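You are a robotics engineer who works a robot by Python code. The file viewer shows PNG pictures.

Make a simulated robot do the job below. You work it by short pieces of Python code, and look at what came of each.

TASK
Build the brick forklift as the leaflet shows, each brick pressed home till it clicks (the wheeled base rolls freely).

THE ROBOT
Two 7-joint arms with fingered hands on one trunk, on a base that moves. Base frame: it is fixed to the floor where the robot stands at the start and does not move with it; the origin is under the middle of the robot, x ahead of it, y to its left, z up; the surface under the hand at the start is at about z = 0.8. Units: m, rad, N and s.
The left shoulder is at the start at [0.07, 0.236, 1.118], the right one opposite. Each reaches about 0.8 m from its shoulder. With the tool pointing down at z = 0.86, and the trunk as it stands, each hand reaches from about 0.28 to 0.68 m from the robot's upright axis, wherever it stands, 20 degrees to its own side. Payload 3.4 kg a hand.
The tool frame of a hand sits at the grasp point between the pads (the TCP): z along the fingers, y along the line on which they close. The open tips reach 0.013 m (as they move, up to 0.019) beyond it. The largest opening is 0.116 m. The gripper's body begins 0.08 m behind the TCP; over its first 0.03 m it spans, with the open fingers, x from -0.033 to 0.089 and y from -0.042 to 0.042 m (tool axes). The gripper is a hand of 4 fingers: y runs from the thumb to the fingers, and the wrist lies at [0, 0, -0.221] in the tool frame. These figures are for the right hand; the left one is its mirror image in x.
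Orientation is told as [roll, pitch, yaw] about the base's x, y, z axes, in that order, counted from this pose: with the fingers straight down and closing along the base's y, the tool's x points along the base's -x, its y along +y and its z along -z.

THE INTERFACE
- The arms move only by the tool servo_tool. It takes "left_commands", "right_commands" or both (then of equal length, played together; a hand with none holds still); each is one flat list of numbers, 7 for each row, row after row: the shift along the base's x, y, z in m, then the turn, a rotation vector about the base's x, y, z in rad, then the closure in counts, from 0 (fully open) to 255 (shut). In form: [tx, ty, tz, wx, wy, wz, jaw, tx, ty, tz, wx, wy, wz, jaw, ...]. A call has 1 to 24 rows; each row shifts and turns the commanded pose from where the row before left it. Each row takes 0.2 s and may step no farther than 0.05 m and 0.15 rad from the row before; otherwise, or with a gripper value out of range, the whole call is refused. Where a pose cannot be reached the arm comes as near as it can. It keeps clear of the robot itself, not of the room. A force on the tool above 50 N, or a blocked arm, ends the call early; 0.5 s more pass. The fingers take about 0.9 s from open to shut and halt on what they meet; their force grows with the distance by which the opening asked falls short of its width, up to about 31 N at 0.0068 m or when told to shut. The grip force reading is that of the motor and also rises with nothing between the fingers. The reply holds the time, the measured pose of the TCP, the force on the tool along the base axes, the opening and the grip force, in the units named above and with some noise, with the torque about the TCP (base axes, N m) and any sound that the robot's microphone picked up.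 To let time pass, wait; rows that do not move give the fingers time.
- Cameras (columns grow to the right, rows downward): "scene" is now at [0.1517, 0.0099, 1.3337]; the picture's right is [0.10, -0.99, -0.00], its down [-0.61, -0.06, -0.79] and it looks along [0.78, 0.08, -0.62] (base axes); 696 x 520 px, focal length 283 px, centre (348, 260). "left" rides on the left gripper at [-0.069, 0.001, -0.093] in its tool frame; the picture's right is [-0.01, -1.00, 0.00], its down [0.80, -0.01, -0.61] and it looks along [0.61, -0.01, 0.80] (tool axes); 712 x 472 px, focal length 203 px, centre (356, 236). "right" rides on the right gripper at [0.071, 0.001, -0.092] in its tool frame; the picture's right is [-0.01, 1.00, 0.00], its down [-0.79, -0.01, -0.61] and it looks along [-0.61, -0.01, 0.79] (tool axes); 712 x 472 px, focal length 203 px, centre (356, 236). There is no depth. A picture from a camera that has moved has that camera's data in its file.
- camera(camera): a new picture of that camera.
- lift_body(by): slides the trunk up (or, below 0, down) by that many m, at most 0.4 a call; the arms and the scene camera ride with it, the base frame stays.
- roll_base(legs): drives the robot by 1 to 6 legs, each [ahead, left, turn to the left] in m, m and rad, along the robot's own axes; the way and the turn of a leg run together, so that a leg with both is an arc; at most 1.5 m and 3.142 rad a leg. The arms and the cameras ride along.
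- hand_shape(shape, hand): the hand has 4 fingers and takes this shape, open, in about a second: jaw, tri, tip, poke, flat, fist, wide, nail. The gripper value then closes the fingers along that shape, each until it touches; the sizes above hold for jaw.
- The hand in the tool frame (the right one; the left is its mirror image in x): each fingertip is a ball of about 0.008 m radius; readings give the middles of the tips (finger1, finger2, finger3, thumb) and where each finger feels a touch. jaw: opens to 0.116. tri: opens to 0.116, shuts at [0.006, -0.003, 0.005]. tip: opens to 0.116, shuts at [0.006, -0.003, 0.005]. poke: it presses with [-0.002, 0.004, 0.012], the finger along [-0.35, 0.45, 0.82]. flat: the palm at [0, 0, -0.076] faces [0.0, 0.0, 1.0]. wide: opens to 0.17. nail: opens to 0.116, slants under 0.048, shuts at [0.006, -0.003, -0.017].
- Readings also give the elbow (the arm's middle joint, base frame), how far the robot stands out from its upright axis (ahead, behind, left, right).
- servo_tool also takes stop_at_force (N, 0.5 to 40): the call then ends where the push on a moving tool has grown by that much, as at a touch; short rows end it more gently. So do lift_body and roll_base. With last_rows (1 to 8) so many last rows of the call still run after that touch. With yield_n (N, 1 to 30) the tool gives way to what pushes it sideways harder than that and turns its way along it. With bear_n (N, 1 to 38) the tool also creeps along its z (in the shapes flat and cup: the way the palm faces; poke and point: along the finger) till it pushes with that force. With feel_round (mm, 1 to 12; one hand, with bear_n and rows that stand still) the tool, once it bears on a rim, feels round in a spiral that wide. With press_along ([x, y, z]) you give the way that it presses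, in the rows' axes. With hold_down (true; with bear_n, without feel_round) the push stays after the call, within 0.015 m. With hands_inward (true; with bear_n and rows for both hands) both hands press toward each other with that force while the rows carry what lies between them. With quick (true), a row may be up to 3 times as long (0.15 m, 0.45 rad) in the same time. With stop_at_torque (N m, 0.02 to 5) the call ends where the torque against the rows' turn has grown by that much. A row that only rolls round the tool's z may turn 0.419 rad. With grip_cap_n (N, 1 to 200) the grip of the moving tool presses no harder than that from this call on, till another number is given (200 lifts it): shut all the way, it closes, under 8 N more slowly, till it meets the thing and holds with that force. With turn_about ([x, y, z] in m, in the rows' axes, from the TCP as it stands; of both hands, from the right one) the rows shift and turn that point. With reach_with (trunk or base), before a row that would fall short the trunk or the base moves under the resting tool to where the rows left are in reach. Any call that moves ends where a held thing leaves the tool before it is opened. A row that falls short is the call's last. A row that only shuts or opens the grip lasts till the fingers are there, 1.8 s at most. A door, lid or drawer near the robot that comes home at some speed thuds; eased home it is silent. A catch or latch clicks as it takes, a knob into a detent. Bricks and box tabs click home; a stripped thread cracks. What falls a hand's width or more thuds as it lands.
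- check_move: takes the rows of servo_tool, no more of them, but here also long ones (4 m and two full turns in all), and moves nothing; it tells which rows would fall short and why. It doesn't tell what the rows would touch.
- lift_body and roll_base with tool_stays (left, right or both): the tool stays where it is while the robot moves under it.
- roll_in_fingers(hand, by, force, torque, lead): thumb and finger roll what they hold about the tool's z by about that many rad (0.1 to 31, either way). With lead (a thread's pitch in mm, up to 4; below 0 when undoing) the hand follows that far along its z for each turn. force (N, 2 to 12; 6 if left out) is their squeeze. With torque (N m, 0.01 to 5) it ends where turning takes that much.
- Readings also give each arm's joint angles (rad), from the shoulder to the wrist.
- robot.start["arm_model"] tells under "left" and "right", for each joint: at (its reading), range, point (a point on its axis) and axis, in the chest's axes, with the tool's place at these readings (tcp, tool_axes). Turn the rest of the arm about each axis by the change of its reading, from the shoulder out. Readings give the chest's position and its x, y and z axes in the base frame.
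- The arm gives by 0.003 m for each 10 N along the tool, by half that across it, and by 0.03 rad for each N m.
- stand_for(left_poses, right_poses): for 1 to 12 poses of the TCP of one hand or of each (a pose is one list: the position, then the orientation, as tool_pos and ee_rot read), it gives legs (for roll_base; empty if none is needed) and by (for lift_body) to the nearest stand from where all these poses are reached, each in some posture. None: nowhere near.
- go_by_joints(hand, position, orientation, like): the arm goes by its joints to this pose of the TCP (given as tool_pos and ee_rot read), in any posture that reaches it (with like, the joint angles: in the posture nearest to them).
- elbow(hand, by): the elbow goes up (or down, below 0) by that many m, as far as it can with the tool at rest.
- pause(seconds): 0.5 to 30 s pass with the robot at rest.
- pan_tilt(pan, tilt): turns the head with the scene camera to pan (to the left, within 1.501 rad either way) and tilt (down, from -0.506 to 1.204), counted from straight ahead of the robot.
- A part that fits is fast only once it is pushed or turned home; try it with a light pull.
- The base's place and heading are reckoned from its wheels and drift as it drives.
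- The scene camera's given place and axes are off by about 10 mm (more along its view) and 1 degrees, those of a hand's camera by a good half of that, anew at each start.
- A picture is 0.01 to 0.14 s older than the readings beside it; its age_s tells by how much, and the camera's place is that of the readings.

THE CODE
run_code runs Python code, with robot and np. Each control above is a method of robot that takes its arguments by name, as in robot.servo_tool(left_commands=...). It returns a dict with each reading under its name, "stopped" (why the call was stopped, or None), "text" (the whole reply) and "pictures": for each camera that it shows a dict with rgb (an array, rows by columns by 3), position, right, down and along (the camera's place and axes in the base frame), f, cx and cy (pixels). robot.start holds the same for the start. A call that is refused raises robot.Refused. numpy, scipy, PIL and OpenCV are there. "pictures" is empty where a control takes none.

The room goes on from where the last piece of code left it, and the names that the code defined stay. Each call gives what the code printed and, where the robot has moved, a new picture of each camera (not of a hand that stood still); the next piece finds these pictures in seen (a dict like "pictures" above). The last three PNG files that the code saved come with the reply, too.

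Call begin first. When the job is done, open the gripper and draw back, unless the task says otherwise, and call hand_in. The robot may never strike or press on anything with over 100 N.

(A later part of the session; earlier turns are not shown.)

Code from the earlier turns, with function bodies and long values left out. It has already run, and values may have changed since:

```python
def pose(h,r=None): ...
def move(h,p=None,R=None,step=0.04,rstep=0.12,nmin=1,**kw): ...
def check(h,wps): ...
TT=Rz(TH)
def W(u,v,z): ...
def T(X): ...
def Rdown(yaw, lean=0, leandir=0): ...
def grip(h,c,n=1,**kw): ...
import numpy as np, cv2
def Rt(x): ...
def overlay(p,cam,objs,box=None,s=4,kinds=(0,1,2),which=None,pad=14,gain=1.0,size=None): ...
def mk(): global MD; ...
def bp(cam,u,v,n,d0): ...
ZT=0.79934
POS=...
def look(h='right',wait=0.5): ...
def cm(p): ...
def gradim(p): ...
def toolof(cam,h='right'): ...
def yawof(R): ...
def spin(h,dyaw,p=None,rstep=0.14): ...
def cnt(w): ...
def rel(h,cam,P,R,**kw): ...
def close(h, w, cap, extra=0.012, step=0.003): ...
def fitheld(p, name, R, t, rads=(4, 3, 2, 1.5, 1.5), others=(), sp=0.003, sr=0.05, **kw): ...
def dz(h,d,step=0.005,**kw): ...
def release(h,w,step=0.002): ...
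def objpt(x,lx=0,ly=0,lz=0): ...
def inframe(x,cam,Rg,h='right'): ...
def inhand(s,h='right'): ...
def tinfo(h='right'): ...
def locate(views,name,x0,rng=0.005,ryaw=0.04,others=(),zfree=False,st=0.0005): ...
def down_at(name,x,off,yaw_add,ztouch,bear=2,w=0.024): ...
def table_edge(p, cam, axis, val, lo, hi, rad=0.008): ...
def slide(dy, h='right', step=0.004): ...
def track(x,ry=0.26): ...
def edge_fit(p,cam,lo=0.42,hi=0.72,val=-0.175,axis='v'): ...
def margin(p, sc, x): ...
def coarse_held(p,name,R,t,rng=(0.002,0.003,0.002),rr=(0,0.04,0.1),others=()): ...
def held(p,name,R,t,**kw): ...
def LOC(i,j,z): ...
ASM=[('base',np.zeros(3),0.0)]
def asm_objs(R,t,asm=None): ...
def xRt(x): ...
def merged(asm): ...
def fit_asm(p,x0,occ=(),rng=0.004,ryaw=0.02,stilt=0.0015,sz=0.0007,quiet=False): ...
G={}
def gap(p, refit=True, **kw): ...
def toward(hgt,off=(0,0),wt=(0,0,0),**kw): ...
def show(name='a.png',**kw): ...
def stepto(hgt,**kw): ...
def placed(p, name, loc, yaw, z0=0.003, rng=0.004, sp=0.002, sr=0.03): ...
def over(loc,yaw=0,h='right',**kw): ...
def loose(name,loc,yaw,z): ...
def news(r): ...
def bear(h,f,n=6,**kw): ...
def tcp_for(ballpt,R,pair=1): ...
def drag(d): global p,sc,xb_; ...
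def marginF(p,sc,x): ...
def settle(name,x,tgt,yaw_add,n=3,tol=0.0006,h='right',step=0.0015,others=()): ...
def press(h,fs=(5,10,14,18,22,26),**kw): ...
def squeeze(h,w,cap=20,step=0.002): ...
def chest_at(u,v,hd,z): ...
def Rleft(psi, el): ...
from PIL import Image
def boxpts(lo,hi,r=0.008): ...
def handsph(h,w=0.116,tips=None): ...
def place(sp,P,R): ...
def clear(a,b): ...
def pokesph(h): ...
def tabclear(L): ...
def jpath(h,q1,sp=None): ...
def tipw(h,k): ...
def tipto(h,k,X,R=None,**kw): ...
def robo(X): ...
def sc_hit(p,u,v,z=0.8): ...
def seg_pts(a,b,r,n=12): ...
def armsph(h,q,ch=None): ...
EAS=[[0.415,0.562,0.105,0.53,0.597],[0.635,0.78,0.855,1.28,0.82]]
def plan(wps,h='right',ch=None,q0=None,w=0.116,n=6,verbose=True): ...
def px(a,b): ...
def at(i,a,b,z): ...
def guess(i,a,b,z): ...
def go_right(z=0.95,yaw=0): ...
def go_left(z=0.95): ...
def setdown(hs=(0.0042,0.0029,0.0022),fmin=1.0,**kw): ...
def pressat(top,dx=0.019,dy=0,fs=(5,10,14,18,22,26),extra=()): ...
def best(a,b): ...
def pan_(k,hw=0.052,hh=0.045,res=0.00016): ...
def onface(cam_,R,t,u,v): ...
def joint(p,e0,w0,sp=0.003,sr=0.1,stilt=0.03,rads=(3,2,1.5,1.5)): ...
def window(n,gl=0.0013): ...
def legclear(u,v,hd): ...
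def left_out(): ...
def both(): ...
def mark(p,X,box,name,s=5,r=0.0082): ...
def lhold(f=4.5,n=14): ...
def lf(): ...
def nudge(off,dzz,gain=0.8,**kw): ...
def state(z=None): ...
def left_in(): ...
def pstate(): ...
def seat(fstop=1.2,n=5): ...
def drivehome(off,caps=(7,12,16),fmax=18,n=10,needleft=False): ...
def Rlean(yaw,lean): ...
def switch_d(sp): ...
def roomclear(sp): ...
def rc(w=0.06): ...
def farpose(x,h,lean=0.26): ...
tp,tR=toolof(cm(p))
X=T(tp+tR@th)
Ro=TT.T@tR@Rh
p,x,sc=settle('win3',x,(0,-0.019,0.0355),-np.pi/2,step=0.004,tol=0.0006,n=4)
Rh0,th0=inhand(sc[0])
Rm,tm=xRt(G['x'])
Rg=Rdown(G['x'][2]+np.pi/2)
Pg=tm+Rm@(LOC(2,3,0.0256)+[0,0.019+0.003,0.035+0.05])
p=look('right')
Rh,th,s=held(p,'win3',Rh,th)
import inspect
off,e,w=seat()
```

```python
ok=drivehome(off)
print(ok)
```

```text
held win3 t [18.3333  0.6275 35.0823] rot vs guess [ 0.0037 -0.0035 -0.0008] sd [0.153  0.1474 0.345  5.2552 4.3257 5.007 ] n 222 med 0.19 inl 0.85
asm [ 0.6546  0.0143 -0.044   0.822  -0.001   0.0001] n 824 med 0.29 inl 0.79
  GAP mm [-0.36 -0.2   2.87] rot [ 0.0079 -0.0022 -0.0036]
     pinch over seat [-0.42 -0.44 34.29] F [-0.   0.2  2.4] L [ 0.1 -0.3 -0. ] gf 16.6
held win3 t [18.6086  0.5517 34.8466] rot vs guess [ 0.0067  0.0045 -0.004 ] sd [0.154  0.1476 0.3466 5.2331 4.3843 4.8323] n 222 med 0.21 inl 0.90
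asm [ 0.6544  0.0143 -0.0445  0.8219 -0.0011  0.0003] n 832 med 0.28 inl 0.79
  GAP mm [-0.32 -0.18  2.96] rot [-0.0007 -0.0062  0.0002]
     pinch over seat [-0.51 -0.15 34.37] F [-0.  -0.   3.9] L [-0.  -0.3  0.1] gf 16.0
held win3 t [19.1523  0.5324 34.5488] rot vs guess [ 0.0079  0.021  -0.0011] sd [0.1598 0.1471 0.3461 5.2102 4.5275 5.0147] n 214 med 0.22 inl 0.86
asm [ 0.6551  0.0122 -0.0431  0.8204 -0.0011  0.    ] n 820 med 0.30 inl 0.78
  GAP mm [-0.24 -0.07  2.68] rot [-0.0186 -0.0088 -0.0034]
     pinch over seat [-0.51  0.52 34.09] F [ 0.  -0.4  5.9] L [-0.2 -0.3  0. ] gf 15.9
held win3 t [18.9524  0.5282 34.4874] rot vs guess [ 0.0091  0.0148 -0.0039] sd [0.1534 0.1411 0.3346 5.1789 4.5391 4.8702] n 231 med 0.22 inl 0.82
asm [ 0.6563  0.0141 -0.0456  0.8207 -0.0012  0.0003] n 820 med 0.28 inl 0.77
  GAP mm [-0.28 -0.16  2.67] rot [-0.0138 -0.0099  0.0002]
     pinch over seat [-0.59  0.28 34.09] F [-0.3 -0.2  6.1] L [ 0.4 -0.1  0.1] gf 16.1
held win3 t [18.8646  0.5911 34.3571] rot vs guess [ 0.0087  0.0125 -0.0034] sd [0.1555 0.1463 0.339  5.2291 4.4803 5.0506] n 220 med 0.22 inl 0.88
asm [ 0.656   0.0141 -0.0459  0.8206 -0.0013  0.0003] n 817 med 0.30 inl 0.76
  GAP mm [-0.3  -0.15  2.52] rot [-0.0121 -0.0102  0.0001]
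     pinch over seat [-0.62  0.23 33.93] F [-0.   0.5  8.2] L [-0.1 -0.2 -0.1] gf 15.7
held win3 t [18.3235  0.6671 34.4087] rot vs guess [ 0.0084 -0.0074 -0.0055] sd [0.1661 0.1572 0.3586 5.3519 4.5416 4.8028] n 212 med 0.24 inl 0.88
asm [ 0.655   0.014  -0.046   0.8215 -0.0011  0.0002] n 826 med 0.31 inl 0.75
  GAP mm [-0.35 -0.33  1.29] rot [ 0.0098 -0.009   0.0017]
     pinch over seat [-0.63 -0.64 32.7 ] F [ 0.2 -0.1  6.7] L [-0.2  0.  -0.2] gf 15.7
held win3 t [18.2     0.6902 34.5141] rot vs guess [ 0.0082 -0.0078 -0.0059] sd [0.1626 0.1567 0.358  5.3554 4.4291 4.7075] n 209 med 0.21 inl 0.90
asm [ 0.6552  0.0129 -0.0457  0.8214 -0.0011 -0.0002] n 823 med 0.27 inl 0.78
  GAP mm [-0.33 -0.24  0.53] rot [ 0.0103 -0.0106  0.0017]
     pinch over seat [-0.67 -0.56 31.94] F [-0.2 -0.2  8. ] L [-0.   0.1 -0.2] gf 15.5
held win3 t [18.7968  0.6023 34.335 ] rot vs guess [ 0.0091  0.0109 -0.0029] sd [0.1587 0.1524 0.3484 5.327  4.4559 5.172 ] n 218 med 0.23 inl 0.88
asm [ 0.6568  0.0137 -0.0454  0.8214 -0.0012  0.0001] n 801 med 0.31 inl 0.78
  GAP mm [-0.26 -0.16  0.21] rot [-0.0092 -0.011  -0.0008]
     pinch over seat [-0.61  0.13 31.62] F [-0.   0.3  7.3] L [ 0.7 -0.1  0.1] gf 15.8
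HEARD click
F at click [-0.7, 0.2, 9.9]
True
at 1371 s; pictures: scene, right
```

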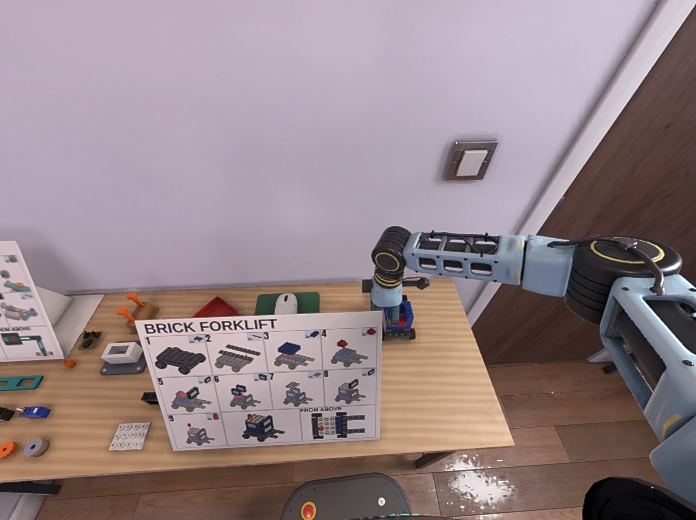

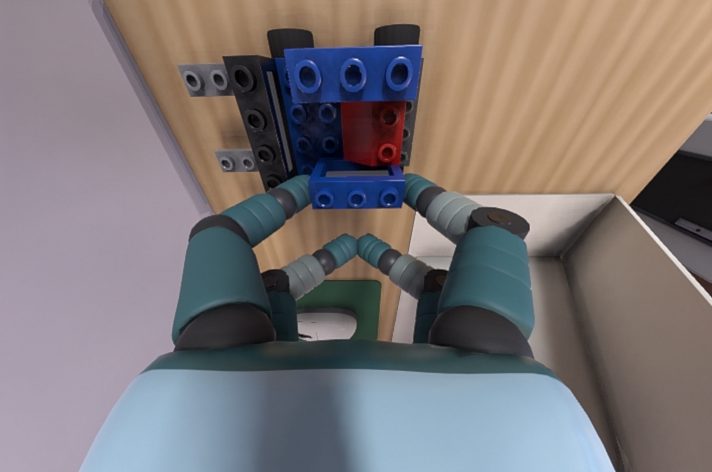

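```python
dz('right',0.002,step=0.001); grip('right',cnt(0.055),n=4); dz('right',0.035,step=0.005)
print(placed(look('right'),'win3',G['loc'],G['yaw'],z0=0.0005,rng=0.005,sp=0.001,sr=0.015))
ASM.append(('win3',G['loc'].copy(),G['yaw'])); MD['asm']=merged(ASM)
print(pose('right'))
```

```text
asm [ 0.6596  0.0135 -0.0449  0.8214] PART mm [-0.22 -0.2   0.05] rot [ 0.0043 -0.0013  0.0025] sd [0.23 0.2  0.51 5.37 6.97 5.77] n 1181 med 0.27 inl 0.81
[-0.0002 -0.0002  0.      0.0043 -0.0013  0.0025]
(array([ 0.6517, -0.078 ,  0.9239]), array([[-0.254 , -0.9672,  0.0066],
       [-0.9672,  0.254 ,  0.0014],
       [-0.003 , -0.006 , -1.    ]]))
at 1377 s; pictures: scene, right
```

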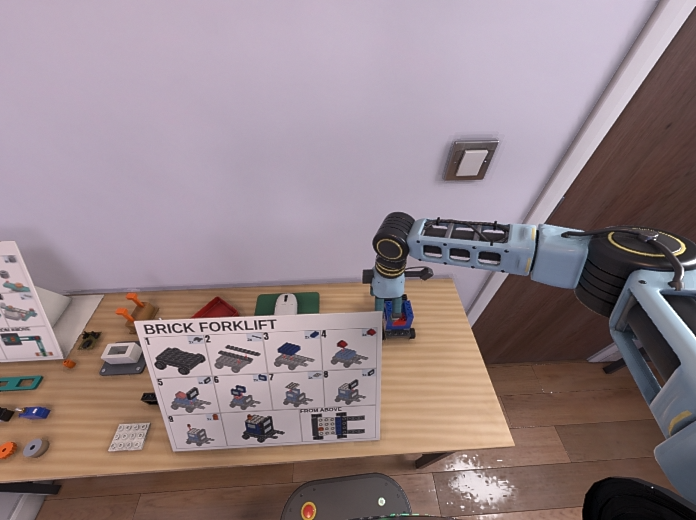

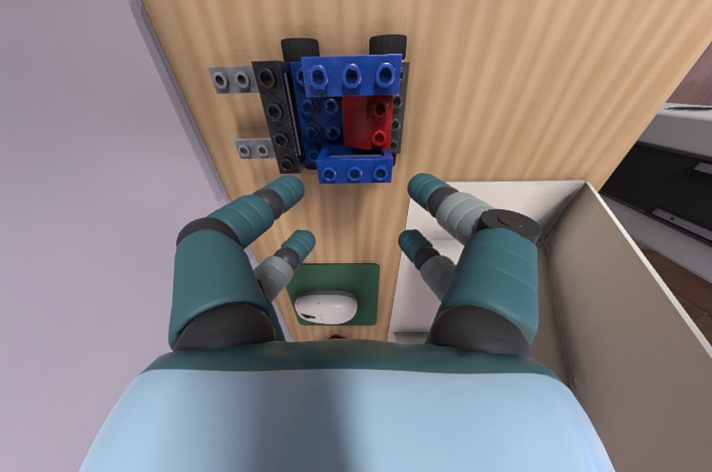

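```python
import types
fs=[(k,v) for k,v in list(globals().items()) if isinstance(v,types.FunctionType)]
print([k for k,v in fs])
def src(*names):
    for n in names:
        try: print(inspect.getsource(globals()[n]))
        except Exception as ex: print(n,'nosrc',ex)
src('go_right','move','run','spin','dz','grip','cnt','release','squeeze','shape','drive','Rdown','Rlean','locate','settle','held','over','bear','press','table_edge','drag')
```

```text
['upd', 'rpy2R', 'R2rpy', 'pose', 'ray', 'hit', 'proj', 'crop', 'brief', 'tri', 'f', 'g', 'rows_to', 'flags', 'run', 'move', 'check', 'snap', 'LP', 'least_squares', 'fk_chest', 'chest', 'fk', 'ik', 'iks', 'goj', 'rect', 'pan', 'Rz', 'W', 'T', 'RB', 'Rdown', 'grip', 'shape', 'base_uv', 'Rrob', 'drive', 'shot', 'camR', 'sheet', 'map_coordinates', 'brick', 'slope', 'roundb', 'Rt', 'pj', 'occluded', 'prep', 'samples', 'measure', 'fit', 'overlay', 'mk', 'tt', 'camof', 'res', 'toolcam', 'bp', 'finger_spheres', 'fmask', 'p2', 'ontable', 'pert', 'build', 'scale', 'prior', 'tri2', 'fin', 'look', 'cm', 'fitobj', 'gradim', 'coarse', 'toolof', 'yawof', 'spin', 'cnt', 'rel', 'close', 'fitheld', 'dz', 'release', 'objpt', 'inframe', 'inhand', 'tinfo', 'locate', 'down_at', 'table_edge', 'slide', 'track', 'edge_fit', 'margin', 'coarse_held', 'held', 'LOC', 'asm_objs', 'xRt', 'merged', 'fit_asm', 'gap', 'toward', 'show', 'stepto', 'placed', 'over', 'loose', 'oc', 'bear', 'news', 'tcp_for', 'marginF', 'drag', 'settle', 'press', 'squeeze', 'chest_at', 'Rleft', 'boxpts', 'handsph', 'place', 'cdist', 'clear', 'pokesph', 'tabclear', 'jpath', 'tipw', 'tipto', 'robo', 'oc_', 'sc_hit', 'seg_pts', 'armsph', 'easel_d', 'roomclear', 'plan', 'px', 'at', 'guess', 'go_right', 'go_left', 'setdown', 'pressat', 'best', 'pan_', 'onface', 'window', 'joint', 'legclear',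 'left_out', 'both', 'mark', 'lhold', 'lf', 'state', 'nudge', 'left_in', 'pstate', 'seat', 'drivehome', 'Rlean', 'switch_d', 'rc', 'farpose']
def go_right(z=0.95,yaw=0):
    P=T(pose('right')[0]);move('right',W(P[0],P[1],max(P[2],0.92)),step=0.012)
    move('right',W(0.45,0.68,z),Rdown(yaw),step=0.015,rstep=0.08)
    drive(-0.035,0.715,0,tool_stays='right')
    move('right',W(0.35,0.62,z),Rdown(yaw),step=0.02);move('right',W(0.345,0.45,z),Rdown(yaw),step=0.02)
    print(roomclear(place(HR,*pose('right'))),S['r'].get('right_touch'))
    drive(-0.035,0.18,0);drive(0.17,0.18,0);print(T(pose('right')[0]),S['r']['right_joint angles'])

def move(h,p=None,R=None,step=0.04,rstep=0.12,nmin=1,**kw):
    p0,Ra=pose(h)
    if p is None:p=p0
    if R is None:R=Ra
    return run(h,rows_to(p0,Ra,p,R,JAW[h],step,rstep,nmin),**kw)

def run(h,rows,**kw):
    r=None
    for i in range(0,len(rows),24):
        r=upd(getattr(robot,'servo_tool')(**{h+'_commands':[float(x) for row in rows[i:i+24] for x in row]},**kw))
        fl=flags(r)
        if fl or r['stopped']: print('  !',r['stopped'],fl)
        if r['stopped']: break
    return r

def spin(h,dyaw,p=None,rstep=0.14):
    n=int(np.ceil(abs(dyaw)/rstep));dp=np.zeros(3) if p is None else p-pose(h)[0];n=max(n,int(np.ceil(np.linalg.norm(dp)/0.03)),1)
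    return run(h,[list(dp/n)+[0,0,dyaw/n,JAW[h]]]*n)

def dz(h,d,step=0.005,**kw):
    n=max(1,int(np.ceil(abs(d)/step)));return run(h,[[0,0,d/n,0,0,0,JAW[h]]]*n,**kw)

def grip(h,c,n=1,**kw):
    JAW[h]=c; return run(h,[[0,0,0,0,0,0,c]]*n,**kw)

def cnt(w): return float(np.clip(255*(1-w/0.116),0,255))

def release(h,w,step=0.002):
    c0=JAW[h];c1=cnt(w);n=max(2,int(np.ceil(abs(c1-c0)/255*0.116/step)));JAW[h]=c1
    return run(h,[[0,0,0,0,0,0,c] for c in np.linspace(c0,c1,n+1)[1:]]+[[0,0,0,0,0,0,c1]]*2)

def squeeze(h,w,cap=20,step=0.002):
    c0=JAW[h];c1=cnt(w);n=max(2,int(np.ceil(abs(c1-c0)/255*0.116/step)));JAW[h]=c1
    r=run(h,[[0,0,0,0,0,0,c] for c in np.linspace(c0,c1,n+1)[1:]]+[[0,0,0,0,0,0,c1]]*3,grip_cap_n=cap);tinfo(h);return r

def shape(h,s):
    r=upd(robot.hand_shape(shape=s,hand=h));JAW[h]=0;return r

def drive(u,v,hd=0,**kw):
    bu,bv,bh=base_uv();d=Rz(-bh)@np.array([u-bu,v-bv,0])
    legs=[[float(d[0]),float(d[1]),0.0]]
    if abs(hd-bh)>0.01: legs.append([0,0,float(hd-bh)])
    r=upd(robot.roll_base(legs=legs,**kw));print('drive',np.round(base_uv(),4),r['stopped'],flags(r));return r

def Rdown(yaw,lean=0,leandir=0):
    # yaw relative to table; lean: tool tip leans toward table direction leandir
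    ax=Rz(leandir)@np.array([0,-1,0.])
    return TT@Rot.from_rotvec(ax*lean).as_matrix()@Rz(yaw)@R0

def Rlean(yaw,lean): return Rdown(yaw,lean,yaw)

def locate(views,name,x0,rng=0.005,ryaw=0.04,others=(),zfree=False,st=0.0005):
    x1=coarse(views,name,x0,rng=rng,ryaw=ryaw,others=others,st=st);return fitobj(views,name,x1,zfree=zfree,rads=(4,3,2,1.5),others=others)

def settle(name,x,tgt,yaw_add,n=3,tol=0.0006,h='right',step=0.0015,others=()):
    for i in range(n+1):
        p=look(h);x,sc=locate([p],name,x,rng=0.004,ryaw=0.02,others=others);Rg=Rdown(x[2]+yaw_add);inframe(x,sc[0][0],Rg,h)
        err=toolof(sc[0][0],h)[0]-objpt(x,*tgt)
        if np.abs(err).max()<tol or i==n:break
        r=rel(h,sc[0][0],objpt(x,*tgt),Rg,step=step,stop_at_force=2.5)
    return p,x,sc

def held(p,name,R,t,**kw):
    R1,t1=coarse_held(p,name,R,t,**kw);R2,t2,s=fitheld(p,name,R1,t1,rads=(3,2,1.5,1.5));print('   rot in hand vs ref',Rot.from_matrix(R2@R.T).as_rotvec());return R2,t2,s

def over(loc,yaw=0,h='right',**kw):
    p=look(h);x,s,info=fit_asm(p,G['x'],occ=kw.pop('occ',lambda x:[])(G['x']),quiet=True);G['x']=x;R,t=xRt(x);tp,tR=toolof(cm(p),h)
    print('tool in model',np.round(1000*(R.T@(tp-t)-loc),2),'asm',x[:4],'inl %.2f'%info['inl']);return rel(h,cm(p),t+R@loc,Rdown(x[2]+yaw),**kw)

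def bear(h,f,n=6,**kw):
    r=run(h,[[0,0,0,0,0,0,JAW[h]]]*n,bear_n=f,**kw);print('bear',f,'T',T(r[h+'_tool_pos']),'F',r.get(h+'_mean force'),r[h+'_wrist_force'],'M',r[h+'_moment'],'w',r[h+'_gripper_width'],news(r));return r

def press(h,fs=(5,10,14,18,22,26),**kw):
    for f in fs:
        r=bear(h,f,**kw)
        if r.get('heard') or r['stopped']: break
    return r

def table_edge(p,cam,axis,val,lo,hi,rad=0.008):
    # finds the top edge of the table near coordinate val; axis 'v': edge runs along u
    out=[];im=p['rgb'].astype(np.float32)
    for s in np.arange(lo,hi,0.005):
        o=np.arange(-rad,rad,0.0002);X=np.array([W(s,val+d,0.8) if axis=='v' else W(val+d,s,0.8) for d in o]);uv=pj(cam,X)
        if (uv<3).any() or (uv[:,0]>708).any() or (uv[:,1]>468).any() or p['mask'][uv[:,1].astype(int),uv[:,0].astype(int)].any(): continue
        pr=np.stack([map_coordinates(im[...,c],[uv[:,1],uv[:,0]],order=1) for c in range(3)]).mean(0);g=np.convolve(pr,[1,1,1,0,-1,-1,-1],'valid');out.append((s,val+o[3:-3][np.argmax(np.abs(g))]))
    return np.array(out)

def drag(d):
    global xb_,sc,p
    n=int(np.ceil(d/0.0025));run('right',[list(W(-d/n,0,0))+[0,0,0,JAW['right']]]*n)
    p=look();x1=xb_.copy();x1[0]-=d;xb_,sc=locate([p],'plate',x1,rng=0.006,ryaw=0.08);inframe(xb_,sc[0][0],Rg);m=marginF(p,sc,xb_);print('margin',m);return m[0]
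at 1377 s; pictures: none, as the robot has not moved
```

```python
P=T(pose('right')[0]);print(P,yawof(pose('right')[1]),EAS)
wps=[(W(P[0],P[1]-0.02,0.96),Rdown(np.pi/2-0.045)),(W(0.60,-0.06,0.96),Rdown(np.pi/2-0.045)),(W(0.56,-0.08,0.96),Rdown(0.7)),(W(0.55,-0.08,0.96),Rdown(0))]
plan(wps,w=0.06)
print(check('right',wps)['text'][:300])
```

```text
[0.6538 0.0576 0.9239] 1.5210000000000001 [[0.408, 0.555, 0.096, 0.523, 0.6], [0.635, 0.78, 0.855, 1.28, 0.82]]
[0.654 0.038 0.96 ] q [ 1.38  0.64 -1.65  1.62  1.41 -1.39 -2.1 ] err 0.0000 margin 0.62 hand e1,e2,wall [ 22. 745.  83.] arm [ 85. 765.  97.]
[ 0.6  -0.06  0.96] q [ 1.29  1.04 -1.58  1.92  1.35 -1.39 -2.19] err 0.0000 margin 0.59 hand e1,e2,wall [ 47. 779.  92.] arm [113. 801. 106.]
[ 0.56 -0.08  0.96] q [ 1.16  1.19 -1.47  2.09  1.3  -1.4  -1.35] err 0.0000 margin 0.43 hand e1,e2,wall [ 99. 870. 141.] arm [149. 892. 158.]
[ 0.55 -0.08  0.96] q [ 1.13  1.21 -1.45  2.13  1.29 -1.4  -0.64] err 0.0000 margin 0.39 hand e1,e2,wall [107. 881. 182.] arm [159. 916. 193.]
every row is in reach
right fingertips at the last pose, as now bent (base frame): [[0.509, -0.153, 0.955], [0.546, -0.161, 0.956], [0.532, -0.23, 0.955], [0.495, -0.223, 0.956]]
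every row is in reach
right fingertips at the last pose, as now bent (base frame): [[0.509, -0.153, 0.955], [0.546, -0.161, 0.956], [0.532, -0.23, 0.955], [0.495, -0.223, 0.956]]
at 1377 s; pictures: scene
```

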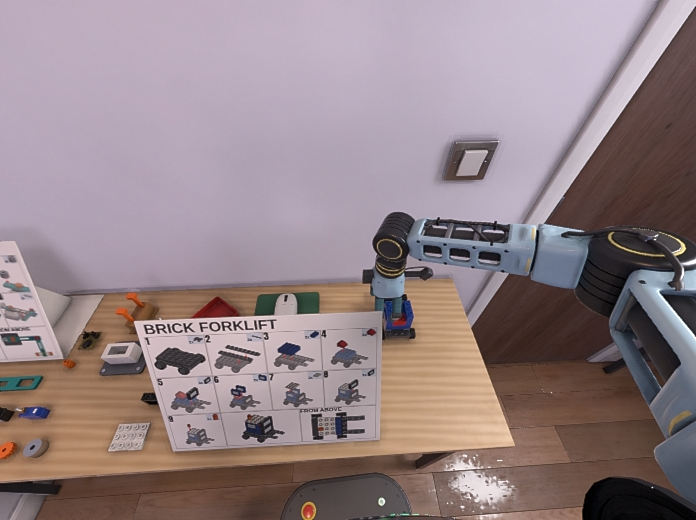

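```python
for P_w,R_w in wps: move('right',P_w,R_w,step=0.015,rstep=0.12)
go_left()
p=look('right');rc()
```

```text
drive [-0.0437  0.182  -0.001 ] None []
drive [-0.0335  0.7052 -0.013 ] None []
drive [0.062  0.7222 0.207 ] None []
[0.4511 0.6805 0.9502] [1.232, 0.757, -1.614, 2.059, 1.225, -1.436, -0.044] [0.2088, 0.6915, 1.2926]
hand e1 0.097 e2 0.246 wall 0.289 | arm e1 0.127 e2 0.333 wall 0.302 switch 0.521 [1.232, 0.756, -1.614, 2.058, 1.225, -1.438, -0.045] elbow [0.412 0.379 1.22 ]
at 1399 s; pictures: scene, right, left
```

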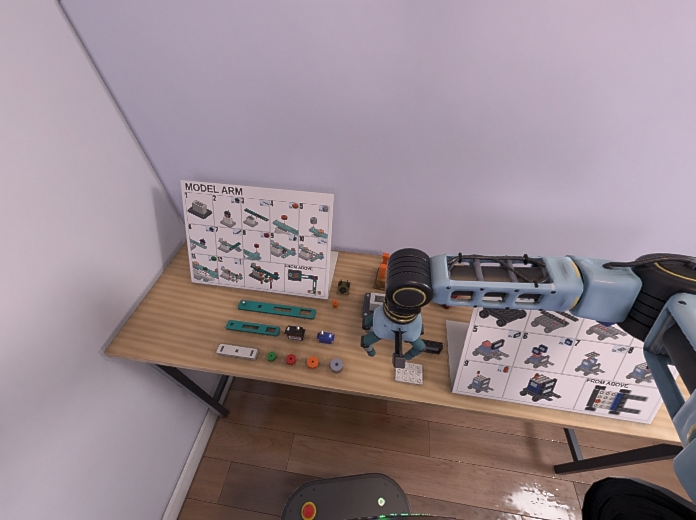

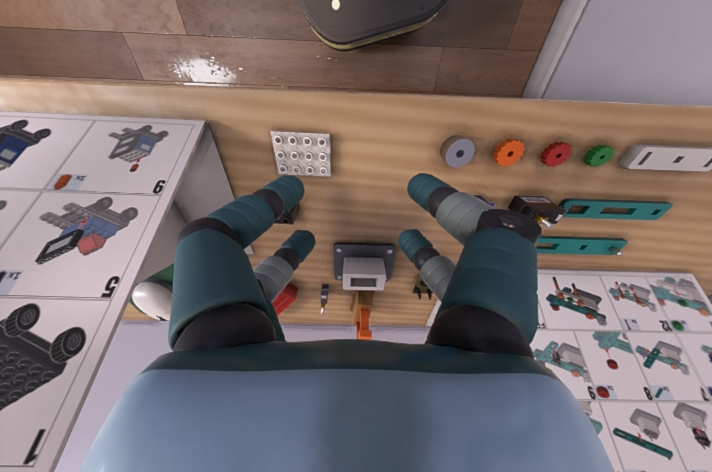

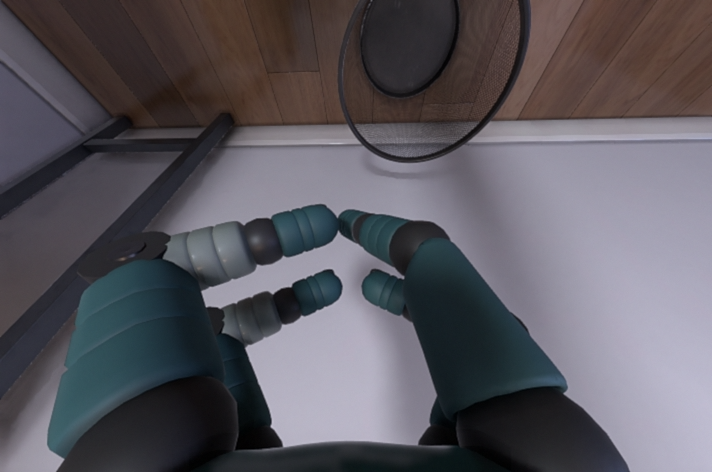

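```python
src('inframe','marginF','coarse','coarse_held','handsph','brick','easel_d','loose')
xr,sc=locate([p],'roof',POS['roof'],rng=0.015,ryaw=0.08,st=0.001)
E=table_edge(p,cm(p),'u',0.388,0.55,0.75,rad=0.015);print(np.polyfit(E[:,0]-0.63,E[:,1],1),np.std(E[:,1]))
grip('right',cnt(0.076),n=3,grip_cap_n=3)
rel('right',sc[0][0],objpt(xr,0,0,0.07),Rdown(xr[2]),step=0.012)
p=look();xr,sc=locate([p],'roof',xr,rng=0.005,ryaw=0.04);rc(0.076);tinfo()
Image.fromarray(overlay(p,*sc[0],size=(1200,1000),gain=1.0,pad=25)).save('a.png')
```

```text
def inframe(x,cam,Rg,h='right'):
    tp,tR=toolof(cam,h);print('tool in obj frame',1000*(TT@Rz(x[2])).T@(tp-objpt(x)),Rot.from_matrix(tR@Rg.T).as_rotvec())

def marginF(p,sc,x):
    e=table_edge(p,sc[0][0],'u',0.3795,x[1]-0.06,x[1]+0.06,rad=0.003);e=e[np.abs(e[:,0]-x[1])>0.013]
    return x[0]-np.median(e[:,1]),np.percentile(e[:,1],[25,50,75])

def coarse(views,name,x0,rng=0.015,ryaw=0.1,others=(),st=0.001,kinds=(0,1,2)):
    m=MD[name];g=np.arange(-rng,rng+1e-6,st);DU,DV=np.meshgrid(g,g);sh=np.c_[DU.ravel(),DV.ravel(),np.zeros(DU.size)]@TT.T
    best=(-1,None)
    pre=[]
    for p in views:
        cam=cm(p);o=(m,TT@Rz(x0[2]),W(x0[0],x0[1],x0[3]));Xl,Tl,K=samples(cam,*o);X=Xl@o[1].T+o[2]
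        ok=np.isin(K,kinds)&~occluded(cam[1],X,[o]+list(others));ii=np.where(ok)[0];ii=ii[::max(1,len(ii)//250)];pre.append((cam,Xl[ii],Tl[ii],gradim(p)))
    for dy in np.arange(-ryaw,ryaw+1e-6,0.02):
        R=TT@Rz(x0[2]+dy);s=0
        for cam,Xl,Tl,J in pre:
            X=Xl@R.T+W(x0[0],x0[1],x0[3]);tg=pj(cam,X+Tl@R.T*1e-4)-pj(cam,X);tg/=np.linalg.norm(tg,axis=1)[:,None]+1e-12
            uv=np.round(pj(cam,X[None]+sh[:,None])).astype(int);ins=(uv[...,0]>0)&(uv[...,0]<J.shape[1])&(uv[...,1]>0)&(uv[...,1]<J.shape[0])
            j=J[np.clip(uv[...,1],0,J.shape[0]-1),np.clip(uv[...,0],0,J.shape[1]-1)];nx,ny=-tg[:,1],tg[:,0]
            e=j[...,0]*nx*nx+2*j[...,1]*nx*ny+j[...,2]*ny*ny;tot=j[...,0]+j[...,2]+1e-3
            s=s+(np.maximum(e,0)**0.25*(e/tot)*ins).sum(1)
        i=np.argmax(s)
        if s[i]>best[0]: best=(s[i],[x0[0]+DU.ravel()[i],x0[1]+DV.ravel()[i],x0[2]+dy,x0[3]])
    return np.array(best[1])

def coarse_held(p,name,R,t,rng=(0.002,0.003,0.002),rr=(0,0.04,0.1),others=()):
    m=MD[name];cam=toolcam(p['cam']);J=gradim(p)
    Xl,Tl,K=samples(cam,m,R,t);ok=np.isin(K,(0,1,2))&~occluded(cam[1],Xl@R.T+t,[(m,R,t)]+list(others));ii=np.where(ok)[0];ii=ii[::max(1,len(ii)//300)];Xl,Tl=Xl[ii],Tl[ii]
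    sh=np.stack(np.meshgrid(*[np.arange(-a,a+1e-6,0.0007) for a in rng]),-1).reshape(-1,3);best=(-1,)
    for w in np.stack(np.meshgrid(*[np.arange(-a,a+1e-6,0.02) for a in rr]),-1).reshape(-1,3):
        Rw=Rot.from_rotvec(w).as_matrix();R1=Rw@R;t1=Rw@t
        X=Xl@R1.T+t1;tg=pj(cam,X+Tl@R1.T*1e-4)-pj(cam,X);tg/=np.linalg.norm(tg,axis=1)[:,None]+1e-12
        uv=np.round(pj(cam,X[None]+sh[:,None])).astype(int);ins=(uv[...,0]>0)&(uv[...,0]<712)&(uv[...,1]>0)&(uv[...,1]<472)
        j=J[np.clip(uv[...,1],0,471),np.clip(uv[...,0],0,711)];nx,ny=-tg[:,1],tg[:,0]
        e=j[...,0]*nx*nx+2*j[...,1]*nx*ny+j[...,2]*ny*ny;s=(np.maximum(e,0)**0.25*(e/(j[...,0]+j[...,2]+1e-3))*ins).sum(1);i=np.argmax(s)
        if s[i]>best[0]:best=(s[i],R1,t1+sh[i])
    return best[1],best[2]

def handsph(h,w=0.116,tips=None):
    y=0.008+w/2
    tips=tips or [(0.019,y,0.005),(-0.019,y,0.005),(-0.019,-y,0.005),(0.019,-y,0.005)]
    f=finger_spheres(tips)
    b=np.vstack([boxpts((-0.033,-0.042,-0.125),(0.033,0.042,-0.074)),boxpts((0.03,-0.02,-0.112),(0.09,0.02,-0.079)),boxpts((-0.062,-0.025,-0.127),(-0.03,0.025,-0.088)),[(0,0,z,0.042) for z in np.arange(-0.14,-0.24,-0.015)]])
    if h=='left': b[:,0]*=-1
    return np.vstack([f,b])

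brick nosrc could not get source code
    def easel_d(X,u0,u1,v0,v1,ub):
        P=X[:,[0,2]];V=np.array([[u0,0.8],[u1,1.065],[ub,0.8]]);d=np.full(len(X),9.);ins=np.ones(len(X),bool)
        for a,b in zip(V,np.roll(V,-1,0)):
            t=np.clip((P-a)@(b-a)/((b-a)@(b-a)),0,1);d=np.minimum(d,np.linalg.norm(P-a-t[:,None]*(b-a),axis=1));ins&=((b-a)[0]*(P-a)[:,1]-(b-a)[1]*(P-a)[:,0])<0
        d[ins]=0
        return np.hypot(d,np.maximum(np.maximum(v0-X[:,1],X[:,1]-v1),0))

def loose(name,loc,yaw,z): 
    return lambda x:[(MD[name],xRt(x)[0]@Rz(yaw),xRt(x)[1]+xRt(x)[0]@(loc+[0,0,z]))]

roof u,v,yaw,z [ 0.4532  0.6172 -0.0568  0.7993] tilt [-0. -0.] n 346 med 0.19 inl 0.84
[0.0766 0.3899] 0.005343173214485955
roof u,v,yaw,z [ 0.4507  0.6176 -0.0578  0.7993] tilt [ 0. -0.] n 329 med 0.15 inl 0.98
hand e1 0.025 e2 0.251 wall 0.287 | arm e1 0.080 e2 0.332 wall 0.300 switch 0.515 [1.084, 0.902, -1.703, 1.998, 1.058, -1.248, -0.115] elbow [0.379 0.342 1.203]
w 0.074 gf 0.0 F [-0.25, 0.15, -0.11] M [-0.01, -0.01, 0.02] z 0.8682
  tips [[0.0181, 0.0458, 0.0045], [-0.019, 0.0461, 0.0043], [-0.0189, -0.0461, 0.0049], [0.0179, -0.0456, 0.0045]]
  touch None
at 1403 s; pictures: scene, right, a.png
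```

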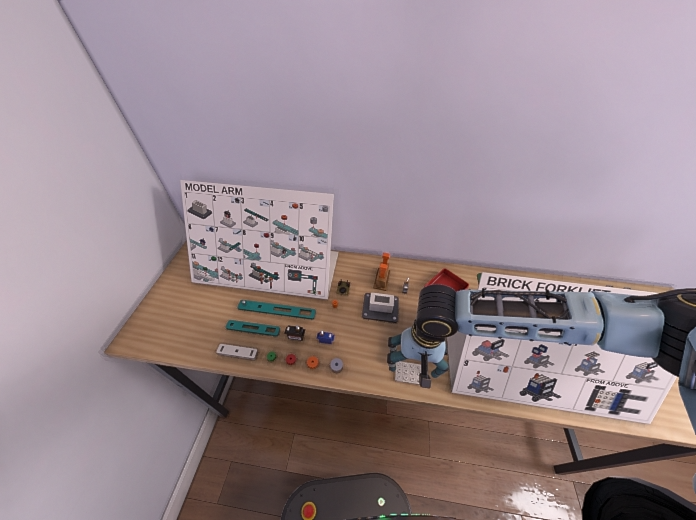

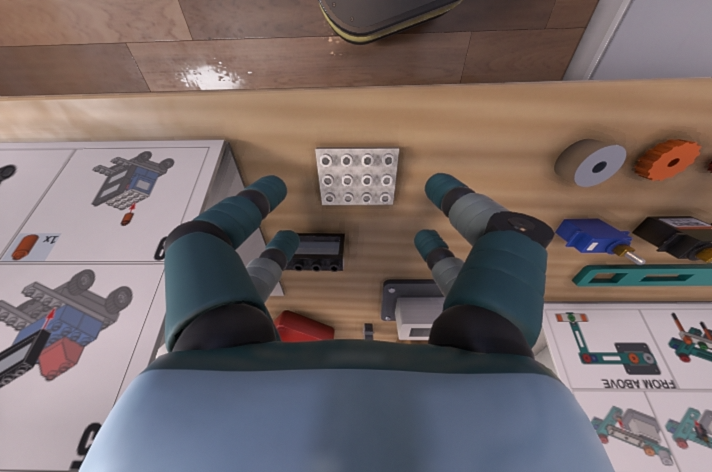

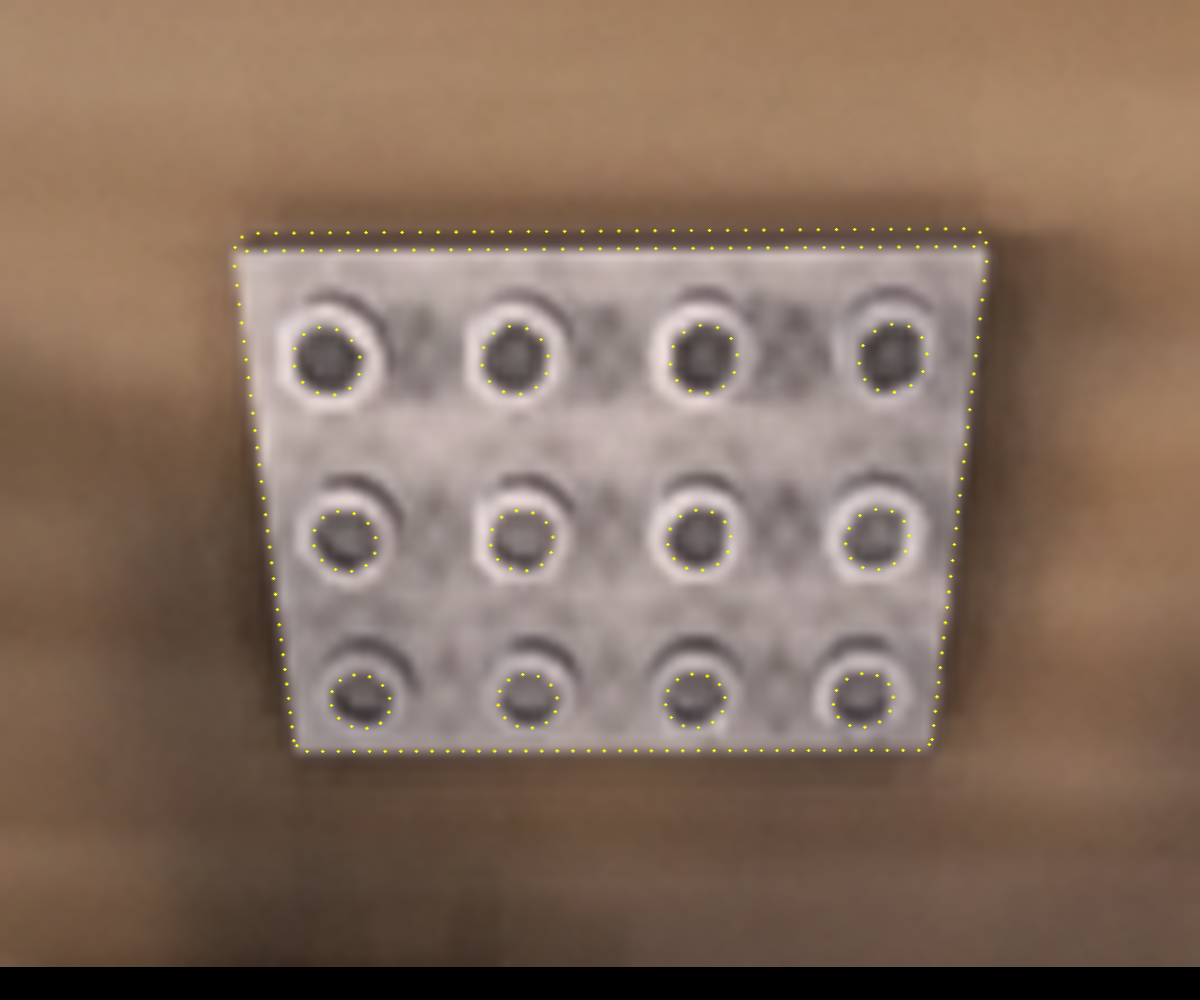

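```python
grip('right',cnt(0.072),n=2,grip_cap_n=3)
rel('right',sc[0][0],objpt(xr,0,0,0.028),Rdown(xr[2]),step=0.008,stop_at_force=2.5)
p,xr,sc=settle('roof',xr,(0,0,0.018),0,n=3,step=0.002)
r=bear('right',2,n=6);tinfo()
p=look();xr,sc=locate([p],'roof',xr,rng=0.003,ryaw=0.02);inframe(xr,sc[0][0],Rdown(xr[2]))
```

```text
roof u,v,yaw,z [ 0.452   0.6186 -0.0566  0.7993] tilt [ 0. -0.] n 330 med 0.20 inl 0.97
tool in obj frame [-1.0196 -0.1393 29.8153] [-0.0017  0.0007 -0.0056]
roof u,v,yaw,z [ 0.4511  0.6176 -0.0572  0.7993] tilt [0. 0.] n 330 med 0.23 inl 0.94
tool in obj frame [ 1.6508  0.0617 16.8167] [0.0079 0.0026 0.0045]
roof u,v,yaw,z [ 0.4517  0.6176 -0.0562  0.7993] tilt [-0. -0.] n 330 med 0.21 inl 0.96
tool in obj frame [ 0.197   0.08   17.7154] [-0.0034 -0.0058 -0.0068]
bear 2 T [0.4523 0.6165 0.8132] F [-0.28, -0.09, 0.03] [-0.3, 0.3, 0.3] M [0.01, 0.01, -0.03] w 0.0701 {}
w 0.0701 gf 0.1 F [-0.28, -0.09, 0.03] M [0.01, 0.01, -0.03] z 0.8132
  tips [[0.0187, 0.0439, 0.0052], [-0.0192, 0.0447, 0.0047], [-0.0184, -0.0439, 0.005], [0.018, -0.0422, 0.0046]]
  touch None
roof u,v,yaw,z [ 0.4516  0.6182 -0.0548  0.7993] tilt [ 0. -0.] n 328 med 0.20 inl 0.96
tool in obj frame [-0.1103 -0.2468 14.2084] [-0.0014 -0.0052 -0.0054]
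at 1412 s; pictures: scene, right
```

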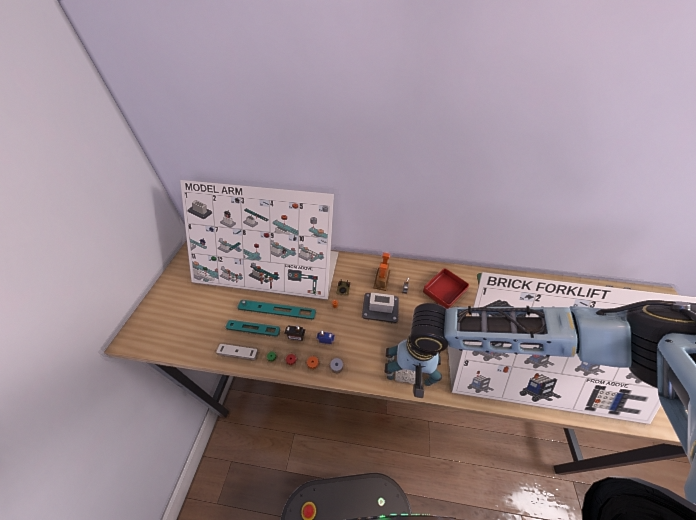

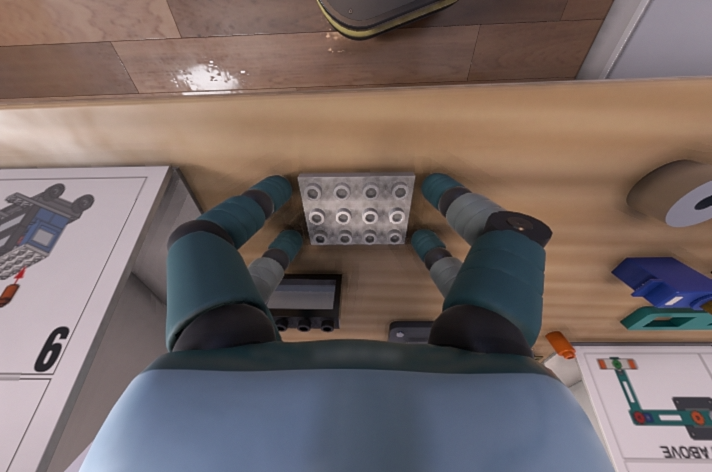

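```python
r=bear('right',2.5,n=6);tinfo()
p=look();xr,sc=locate([p],'roof',xr,rng=0.003,ryaw=0.02);inframe(xr,sc[0][0],Rdown(xr[2]))
squeeze('right',0.065,cap=3)
r=grip('right',cnt(0.058),n=6,grip_cap_n=3);tinfo()
p=look();xr,sc=locate([p],'roof',xr,rng=0.003,ryaw=0.02);inframe(xr,sc[0][0],Rdown(xr[2]))
```

```text
bear 2.5 T [0.4525 0.6169 0.8128] F [0.27, -0.2, 1.95] [0.4, -0.3, 3.1] M [0.06, 0.04, 0.01] w 0.07 {}
w 0.07 gf 0.0 F [0.27, -0.2, 1.95] M [0.06, 0.04, 0.01] z 0.8128
  tips [[0.0187, 0.0439, 0.0052], [-0.0192, 0.0447, 0.0047], [-0.0184, -0.0439, 0.005], [0.018, -0.0422, 0.0046]]
  touch [[0.0214, 0.0486, 0.0123], None, [-0.0155, -0.0495, 0.0128], None]
roof u,v,yaw,z [ 0.4525  0.6181 -0.0555  0.7993] tilt [ 0. -0.] n 327 med 0.21 inl 0.96
tool in obj frame [ 0.0784  0.2809 13.8508] [ 0.0004 -0.006  -0.0054]
w 0.0607 gf 0.8 F [0.4, 0.05, 3.1] M [0.04, 0.02, -0.03] z 0.8123
  tips [[0.019, 0.0395, 0.004], [-0.0184, 0.0374, 0.0051], [-0.0191, -0.0391, 0.0043], [0.0176, -0.0382, 0.0042]]
  touch [[0.0207, 0.0425, 0.0119], [-0.0183, 0.0329, 0.0084], [-0.0174, -0.039, 0.0106], [0.0189, -0.0318, 0.0075]]
w 0.0587 gf 3.2 F [-0.02, 0.15, 3.59] M [0.04, -0.01, 0.0] z 0.8125
  tips [[0.0191, 0.0393, 0.0049], [-0.0192, 0.0369, 0.0052], [-0.0197, -0.0379, 0.0048], [0.0173, -0.0364, 0.0039]]
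  touch [[0.0203, 0.0348, 0.0082], [-0.0183, 0.0321, 0.0077], [-0.0181, -0.0327, 0.0077], [0.0187, -0.032, 0.0076]]
roof u,v,yaw,z [ 0.4525  0.6186 -0.0847  0.7993] tilt [ 0. -0.] n 288 med 0.22 inl 0.95
tool in obj frame [-0.2149  0.0485 14.1468] [-0.0003 -0.0063  0.0241]
at 1417 s; pictures: scene, right
```

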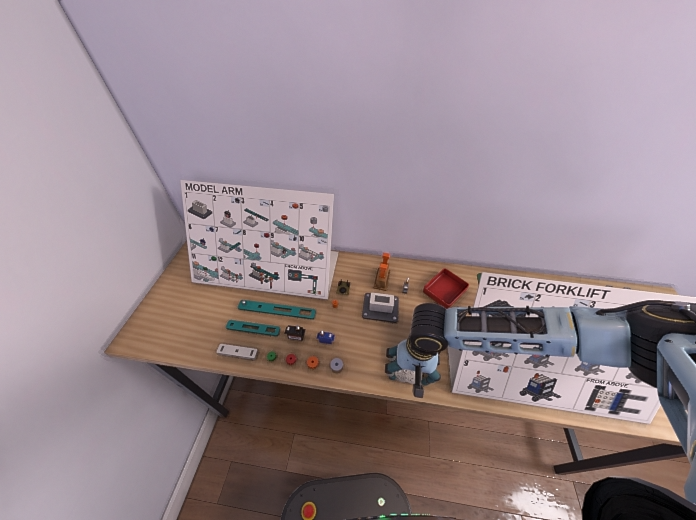

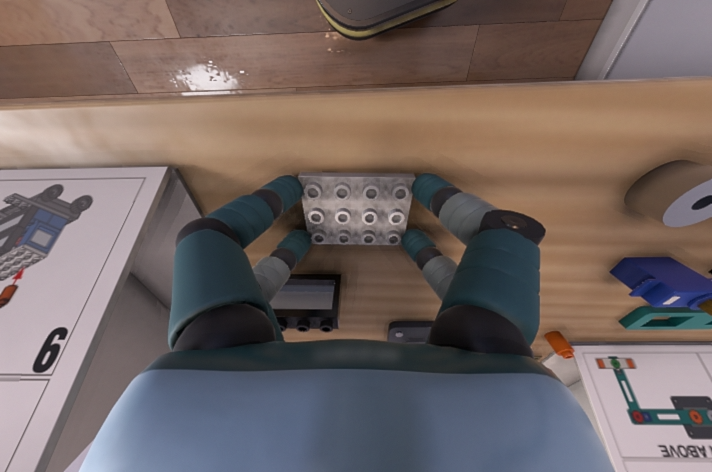

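```python
Rh,th=inhand(sc[0]);print(th)
dz('right',0.006,step=0.002);tinfo()
p=look();Rh1,th1,s=held(p,'roof',Rh,th,rng=(0.002,0.002,0.006),rr=(0,0.02,0.04));tinfo()
```

```text
[-0.0001 -0.0001  0.0141]
w 0.0557 gf 1.1 F [0.0, 0.2, 0.1] M [0.01, 0.0, 0.0] z 0.8172
  tips [[0.0192, 0.0366, 0.0054], [-0.0193, 0.036, 0.0054], [-0.0195, -0.0359, 0.0049], [0.0178, -0.0359, 0.0032]]
  touch None
held roof t [-0.1709 -0.3037 19.3282] rot vs guess [-0.0019  0.0071 -0.0057] sd [0.2072 0.0889 0.3039 8.8529 7.3756 4.5719] n 287 med 0.21 inl 0.96
   rot in hand vs ref [-0.0019 -0.0129 -0.0057]
w 0.0558 gf 0.0 F [-0.03, -0.04, 0.03] M [0.0, -0.01, 0.03] z 0.8173
  tips [[0.0188, 0.0359, 0.0053], [-0.0195, 0.0346, 0.0041], [-0.0195, -0.0359, 0.0049], [0.0178, -0.0359, 0.0032]]
  touch None
at 1419 s; pictures: scene, right
```

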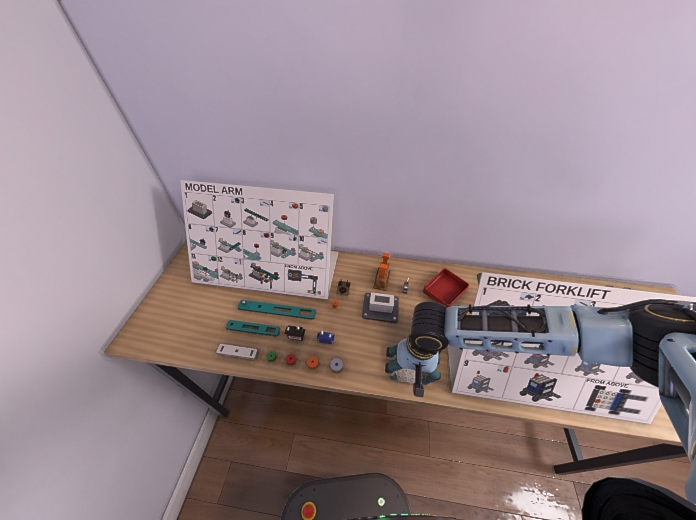

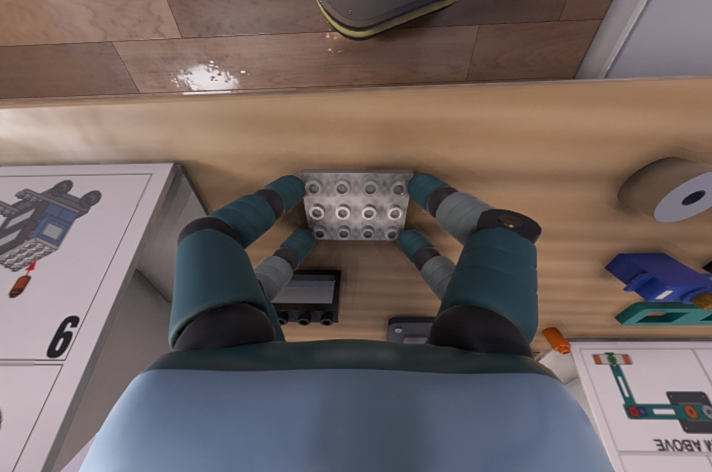

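```python
grip('right',cnt(0.070),n=3,grip_cap_n=3)
p=look();c=cm(p)
print('disc',T(bp(c,695,195,(0,0,1),0.81)),T(bp(c,622,205,(0,0,1),0.80)))
xw,scw=locate([p],'win4',POS['w2']+[0,-0.011,0,0],rng=0.006,ryaw=0.06);POS['w2']=xw
p,xr,sc=settle('roof',xr,(0,0,0.0148),0,n=2,step=0.0015)
r=grip('right',cnt(0.056),n=8,grip_cap_n=3);tinfo()
P0=pose('right')[0]
move('right',P0+W(-0.022,0.035,0),step=0.003);tinfo()
p=look();xr,sc=locate([p],'roof',xr+[-0.022,0.035,0,0],rng=0.008,ryaw=0.08);inframe(xr,sc[0][0],Rdown(xr[2]))
E=table_edge(p,cm(p),'u',0.388,0.58,0.74,rad=0.01);print(np.round(E*1000,1).T)
```

```text
disc [0.4525 0.8072 0.81  ] [0.463  0.7858 0.8   ]
win4 u,v,yaw,z [0.5161 0.5689 1.4915 0.7993] tilt [-0.  0.] n 227 med 0.24 inl 0.81
roof u,v,yaw,z [ 0.4519  0.6176 -0.078   0.7993] tilt [ 0. -0.] n 330 med 0.21 inl 0.94
tool in obj frame [ 0.116   0.2962 18.6128] [-0.0029 -0.0081  0.0179]
roof u,v,yaw,z [ 0.4507  0.6177 -0.0784  0.7993] tilt [ 0.     -0.0001] n 329 med 0.20 inl 0.98
tool in obj frame [-0.2962 -0.7645 15.1968] [-0.0018  0.0037  0.0036]
roof u,v,yaw,z [ 0.452   0.6183 -0.082   0.7993] tilt [ 0. -0.] n 329 med 0.20 inl 0.97
tool in obj frame [-0.0327  0.5731 14.9452] [-0.0018  0.0025  0.0058]
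w 0.0577 gf 2.9 F [0.37, 0.48, 1.47] M [0.04, -0.01, 0.03] z 0.8137
  tips [[0.0197, 0.038, 0.0058], [-0.0195, 0.0364, 0.0055], [-0.0186, -0.0367, 0.005], [0.0184, -0.0357, 0.0043]]
  touch [[0.019, 0.0324, 0.0089], [-0.0189, 0.0322, 0.0084], [-0.0194, -0.0311, 0.0079], [0.0175, -0.0308, 0.0087]]
w 0.0577 gf 2.9 F [1.3, -1.0, 5.1] M [-0.04, 0.02, -0.01] z 0.8153
  tips [[0.0185, 0.0371, 0.0048], [-0.0195, 0.0364, 0.0055], [-0.0184, -0.0379, 0.0055], [0.0181, -0.0366, 0.0045]]
  touch [[0.0188, 0.0317, 0.008], [-0.0194, 0.0311, 0.008], [-0.0184, -0.0315, 0.0091], [0.018, -0.0322, 0.009]]
roof u,v,yaw,z [ 0.4306  0.6529 -0.0791  0.7993] tilt [0. 0.] n 280 med 0.31 inl 0.91
tool in obj frame [-0.3016  0.5723 14.8968] [-0.0042  0.0036  0.0041]
[[580.  585.  590.  595.  600.  605.  610.  615.  620.  625.  630.  635.  640.  645.  650.  655.  660.  665.  670.  675.  680.  685.  690.  695.  700.  705.
  710.  715.  720.  725.  730.  735.  740. ]
 [389.2 389.2 384.8 389.2 390.  390.4 390.2 390.6 390.4 391.  390.6 391.2 391.  391.6 391.6 391.8 392.4 388.  392.8 388.4 388.6 388.8 389.  389.2 389.6 389.6
  390.  390.  394.6 390.4 390.8 390.8 391.2]]
at 1430 s; pictures: scene, right
```

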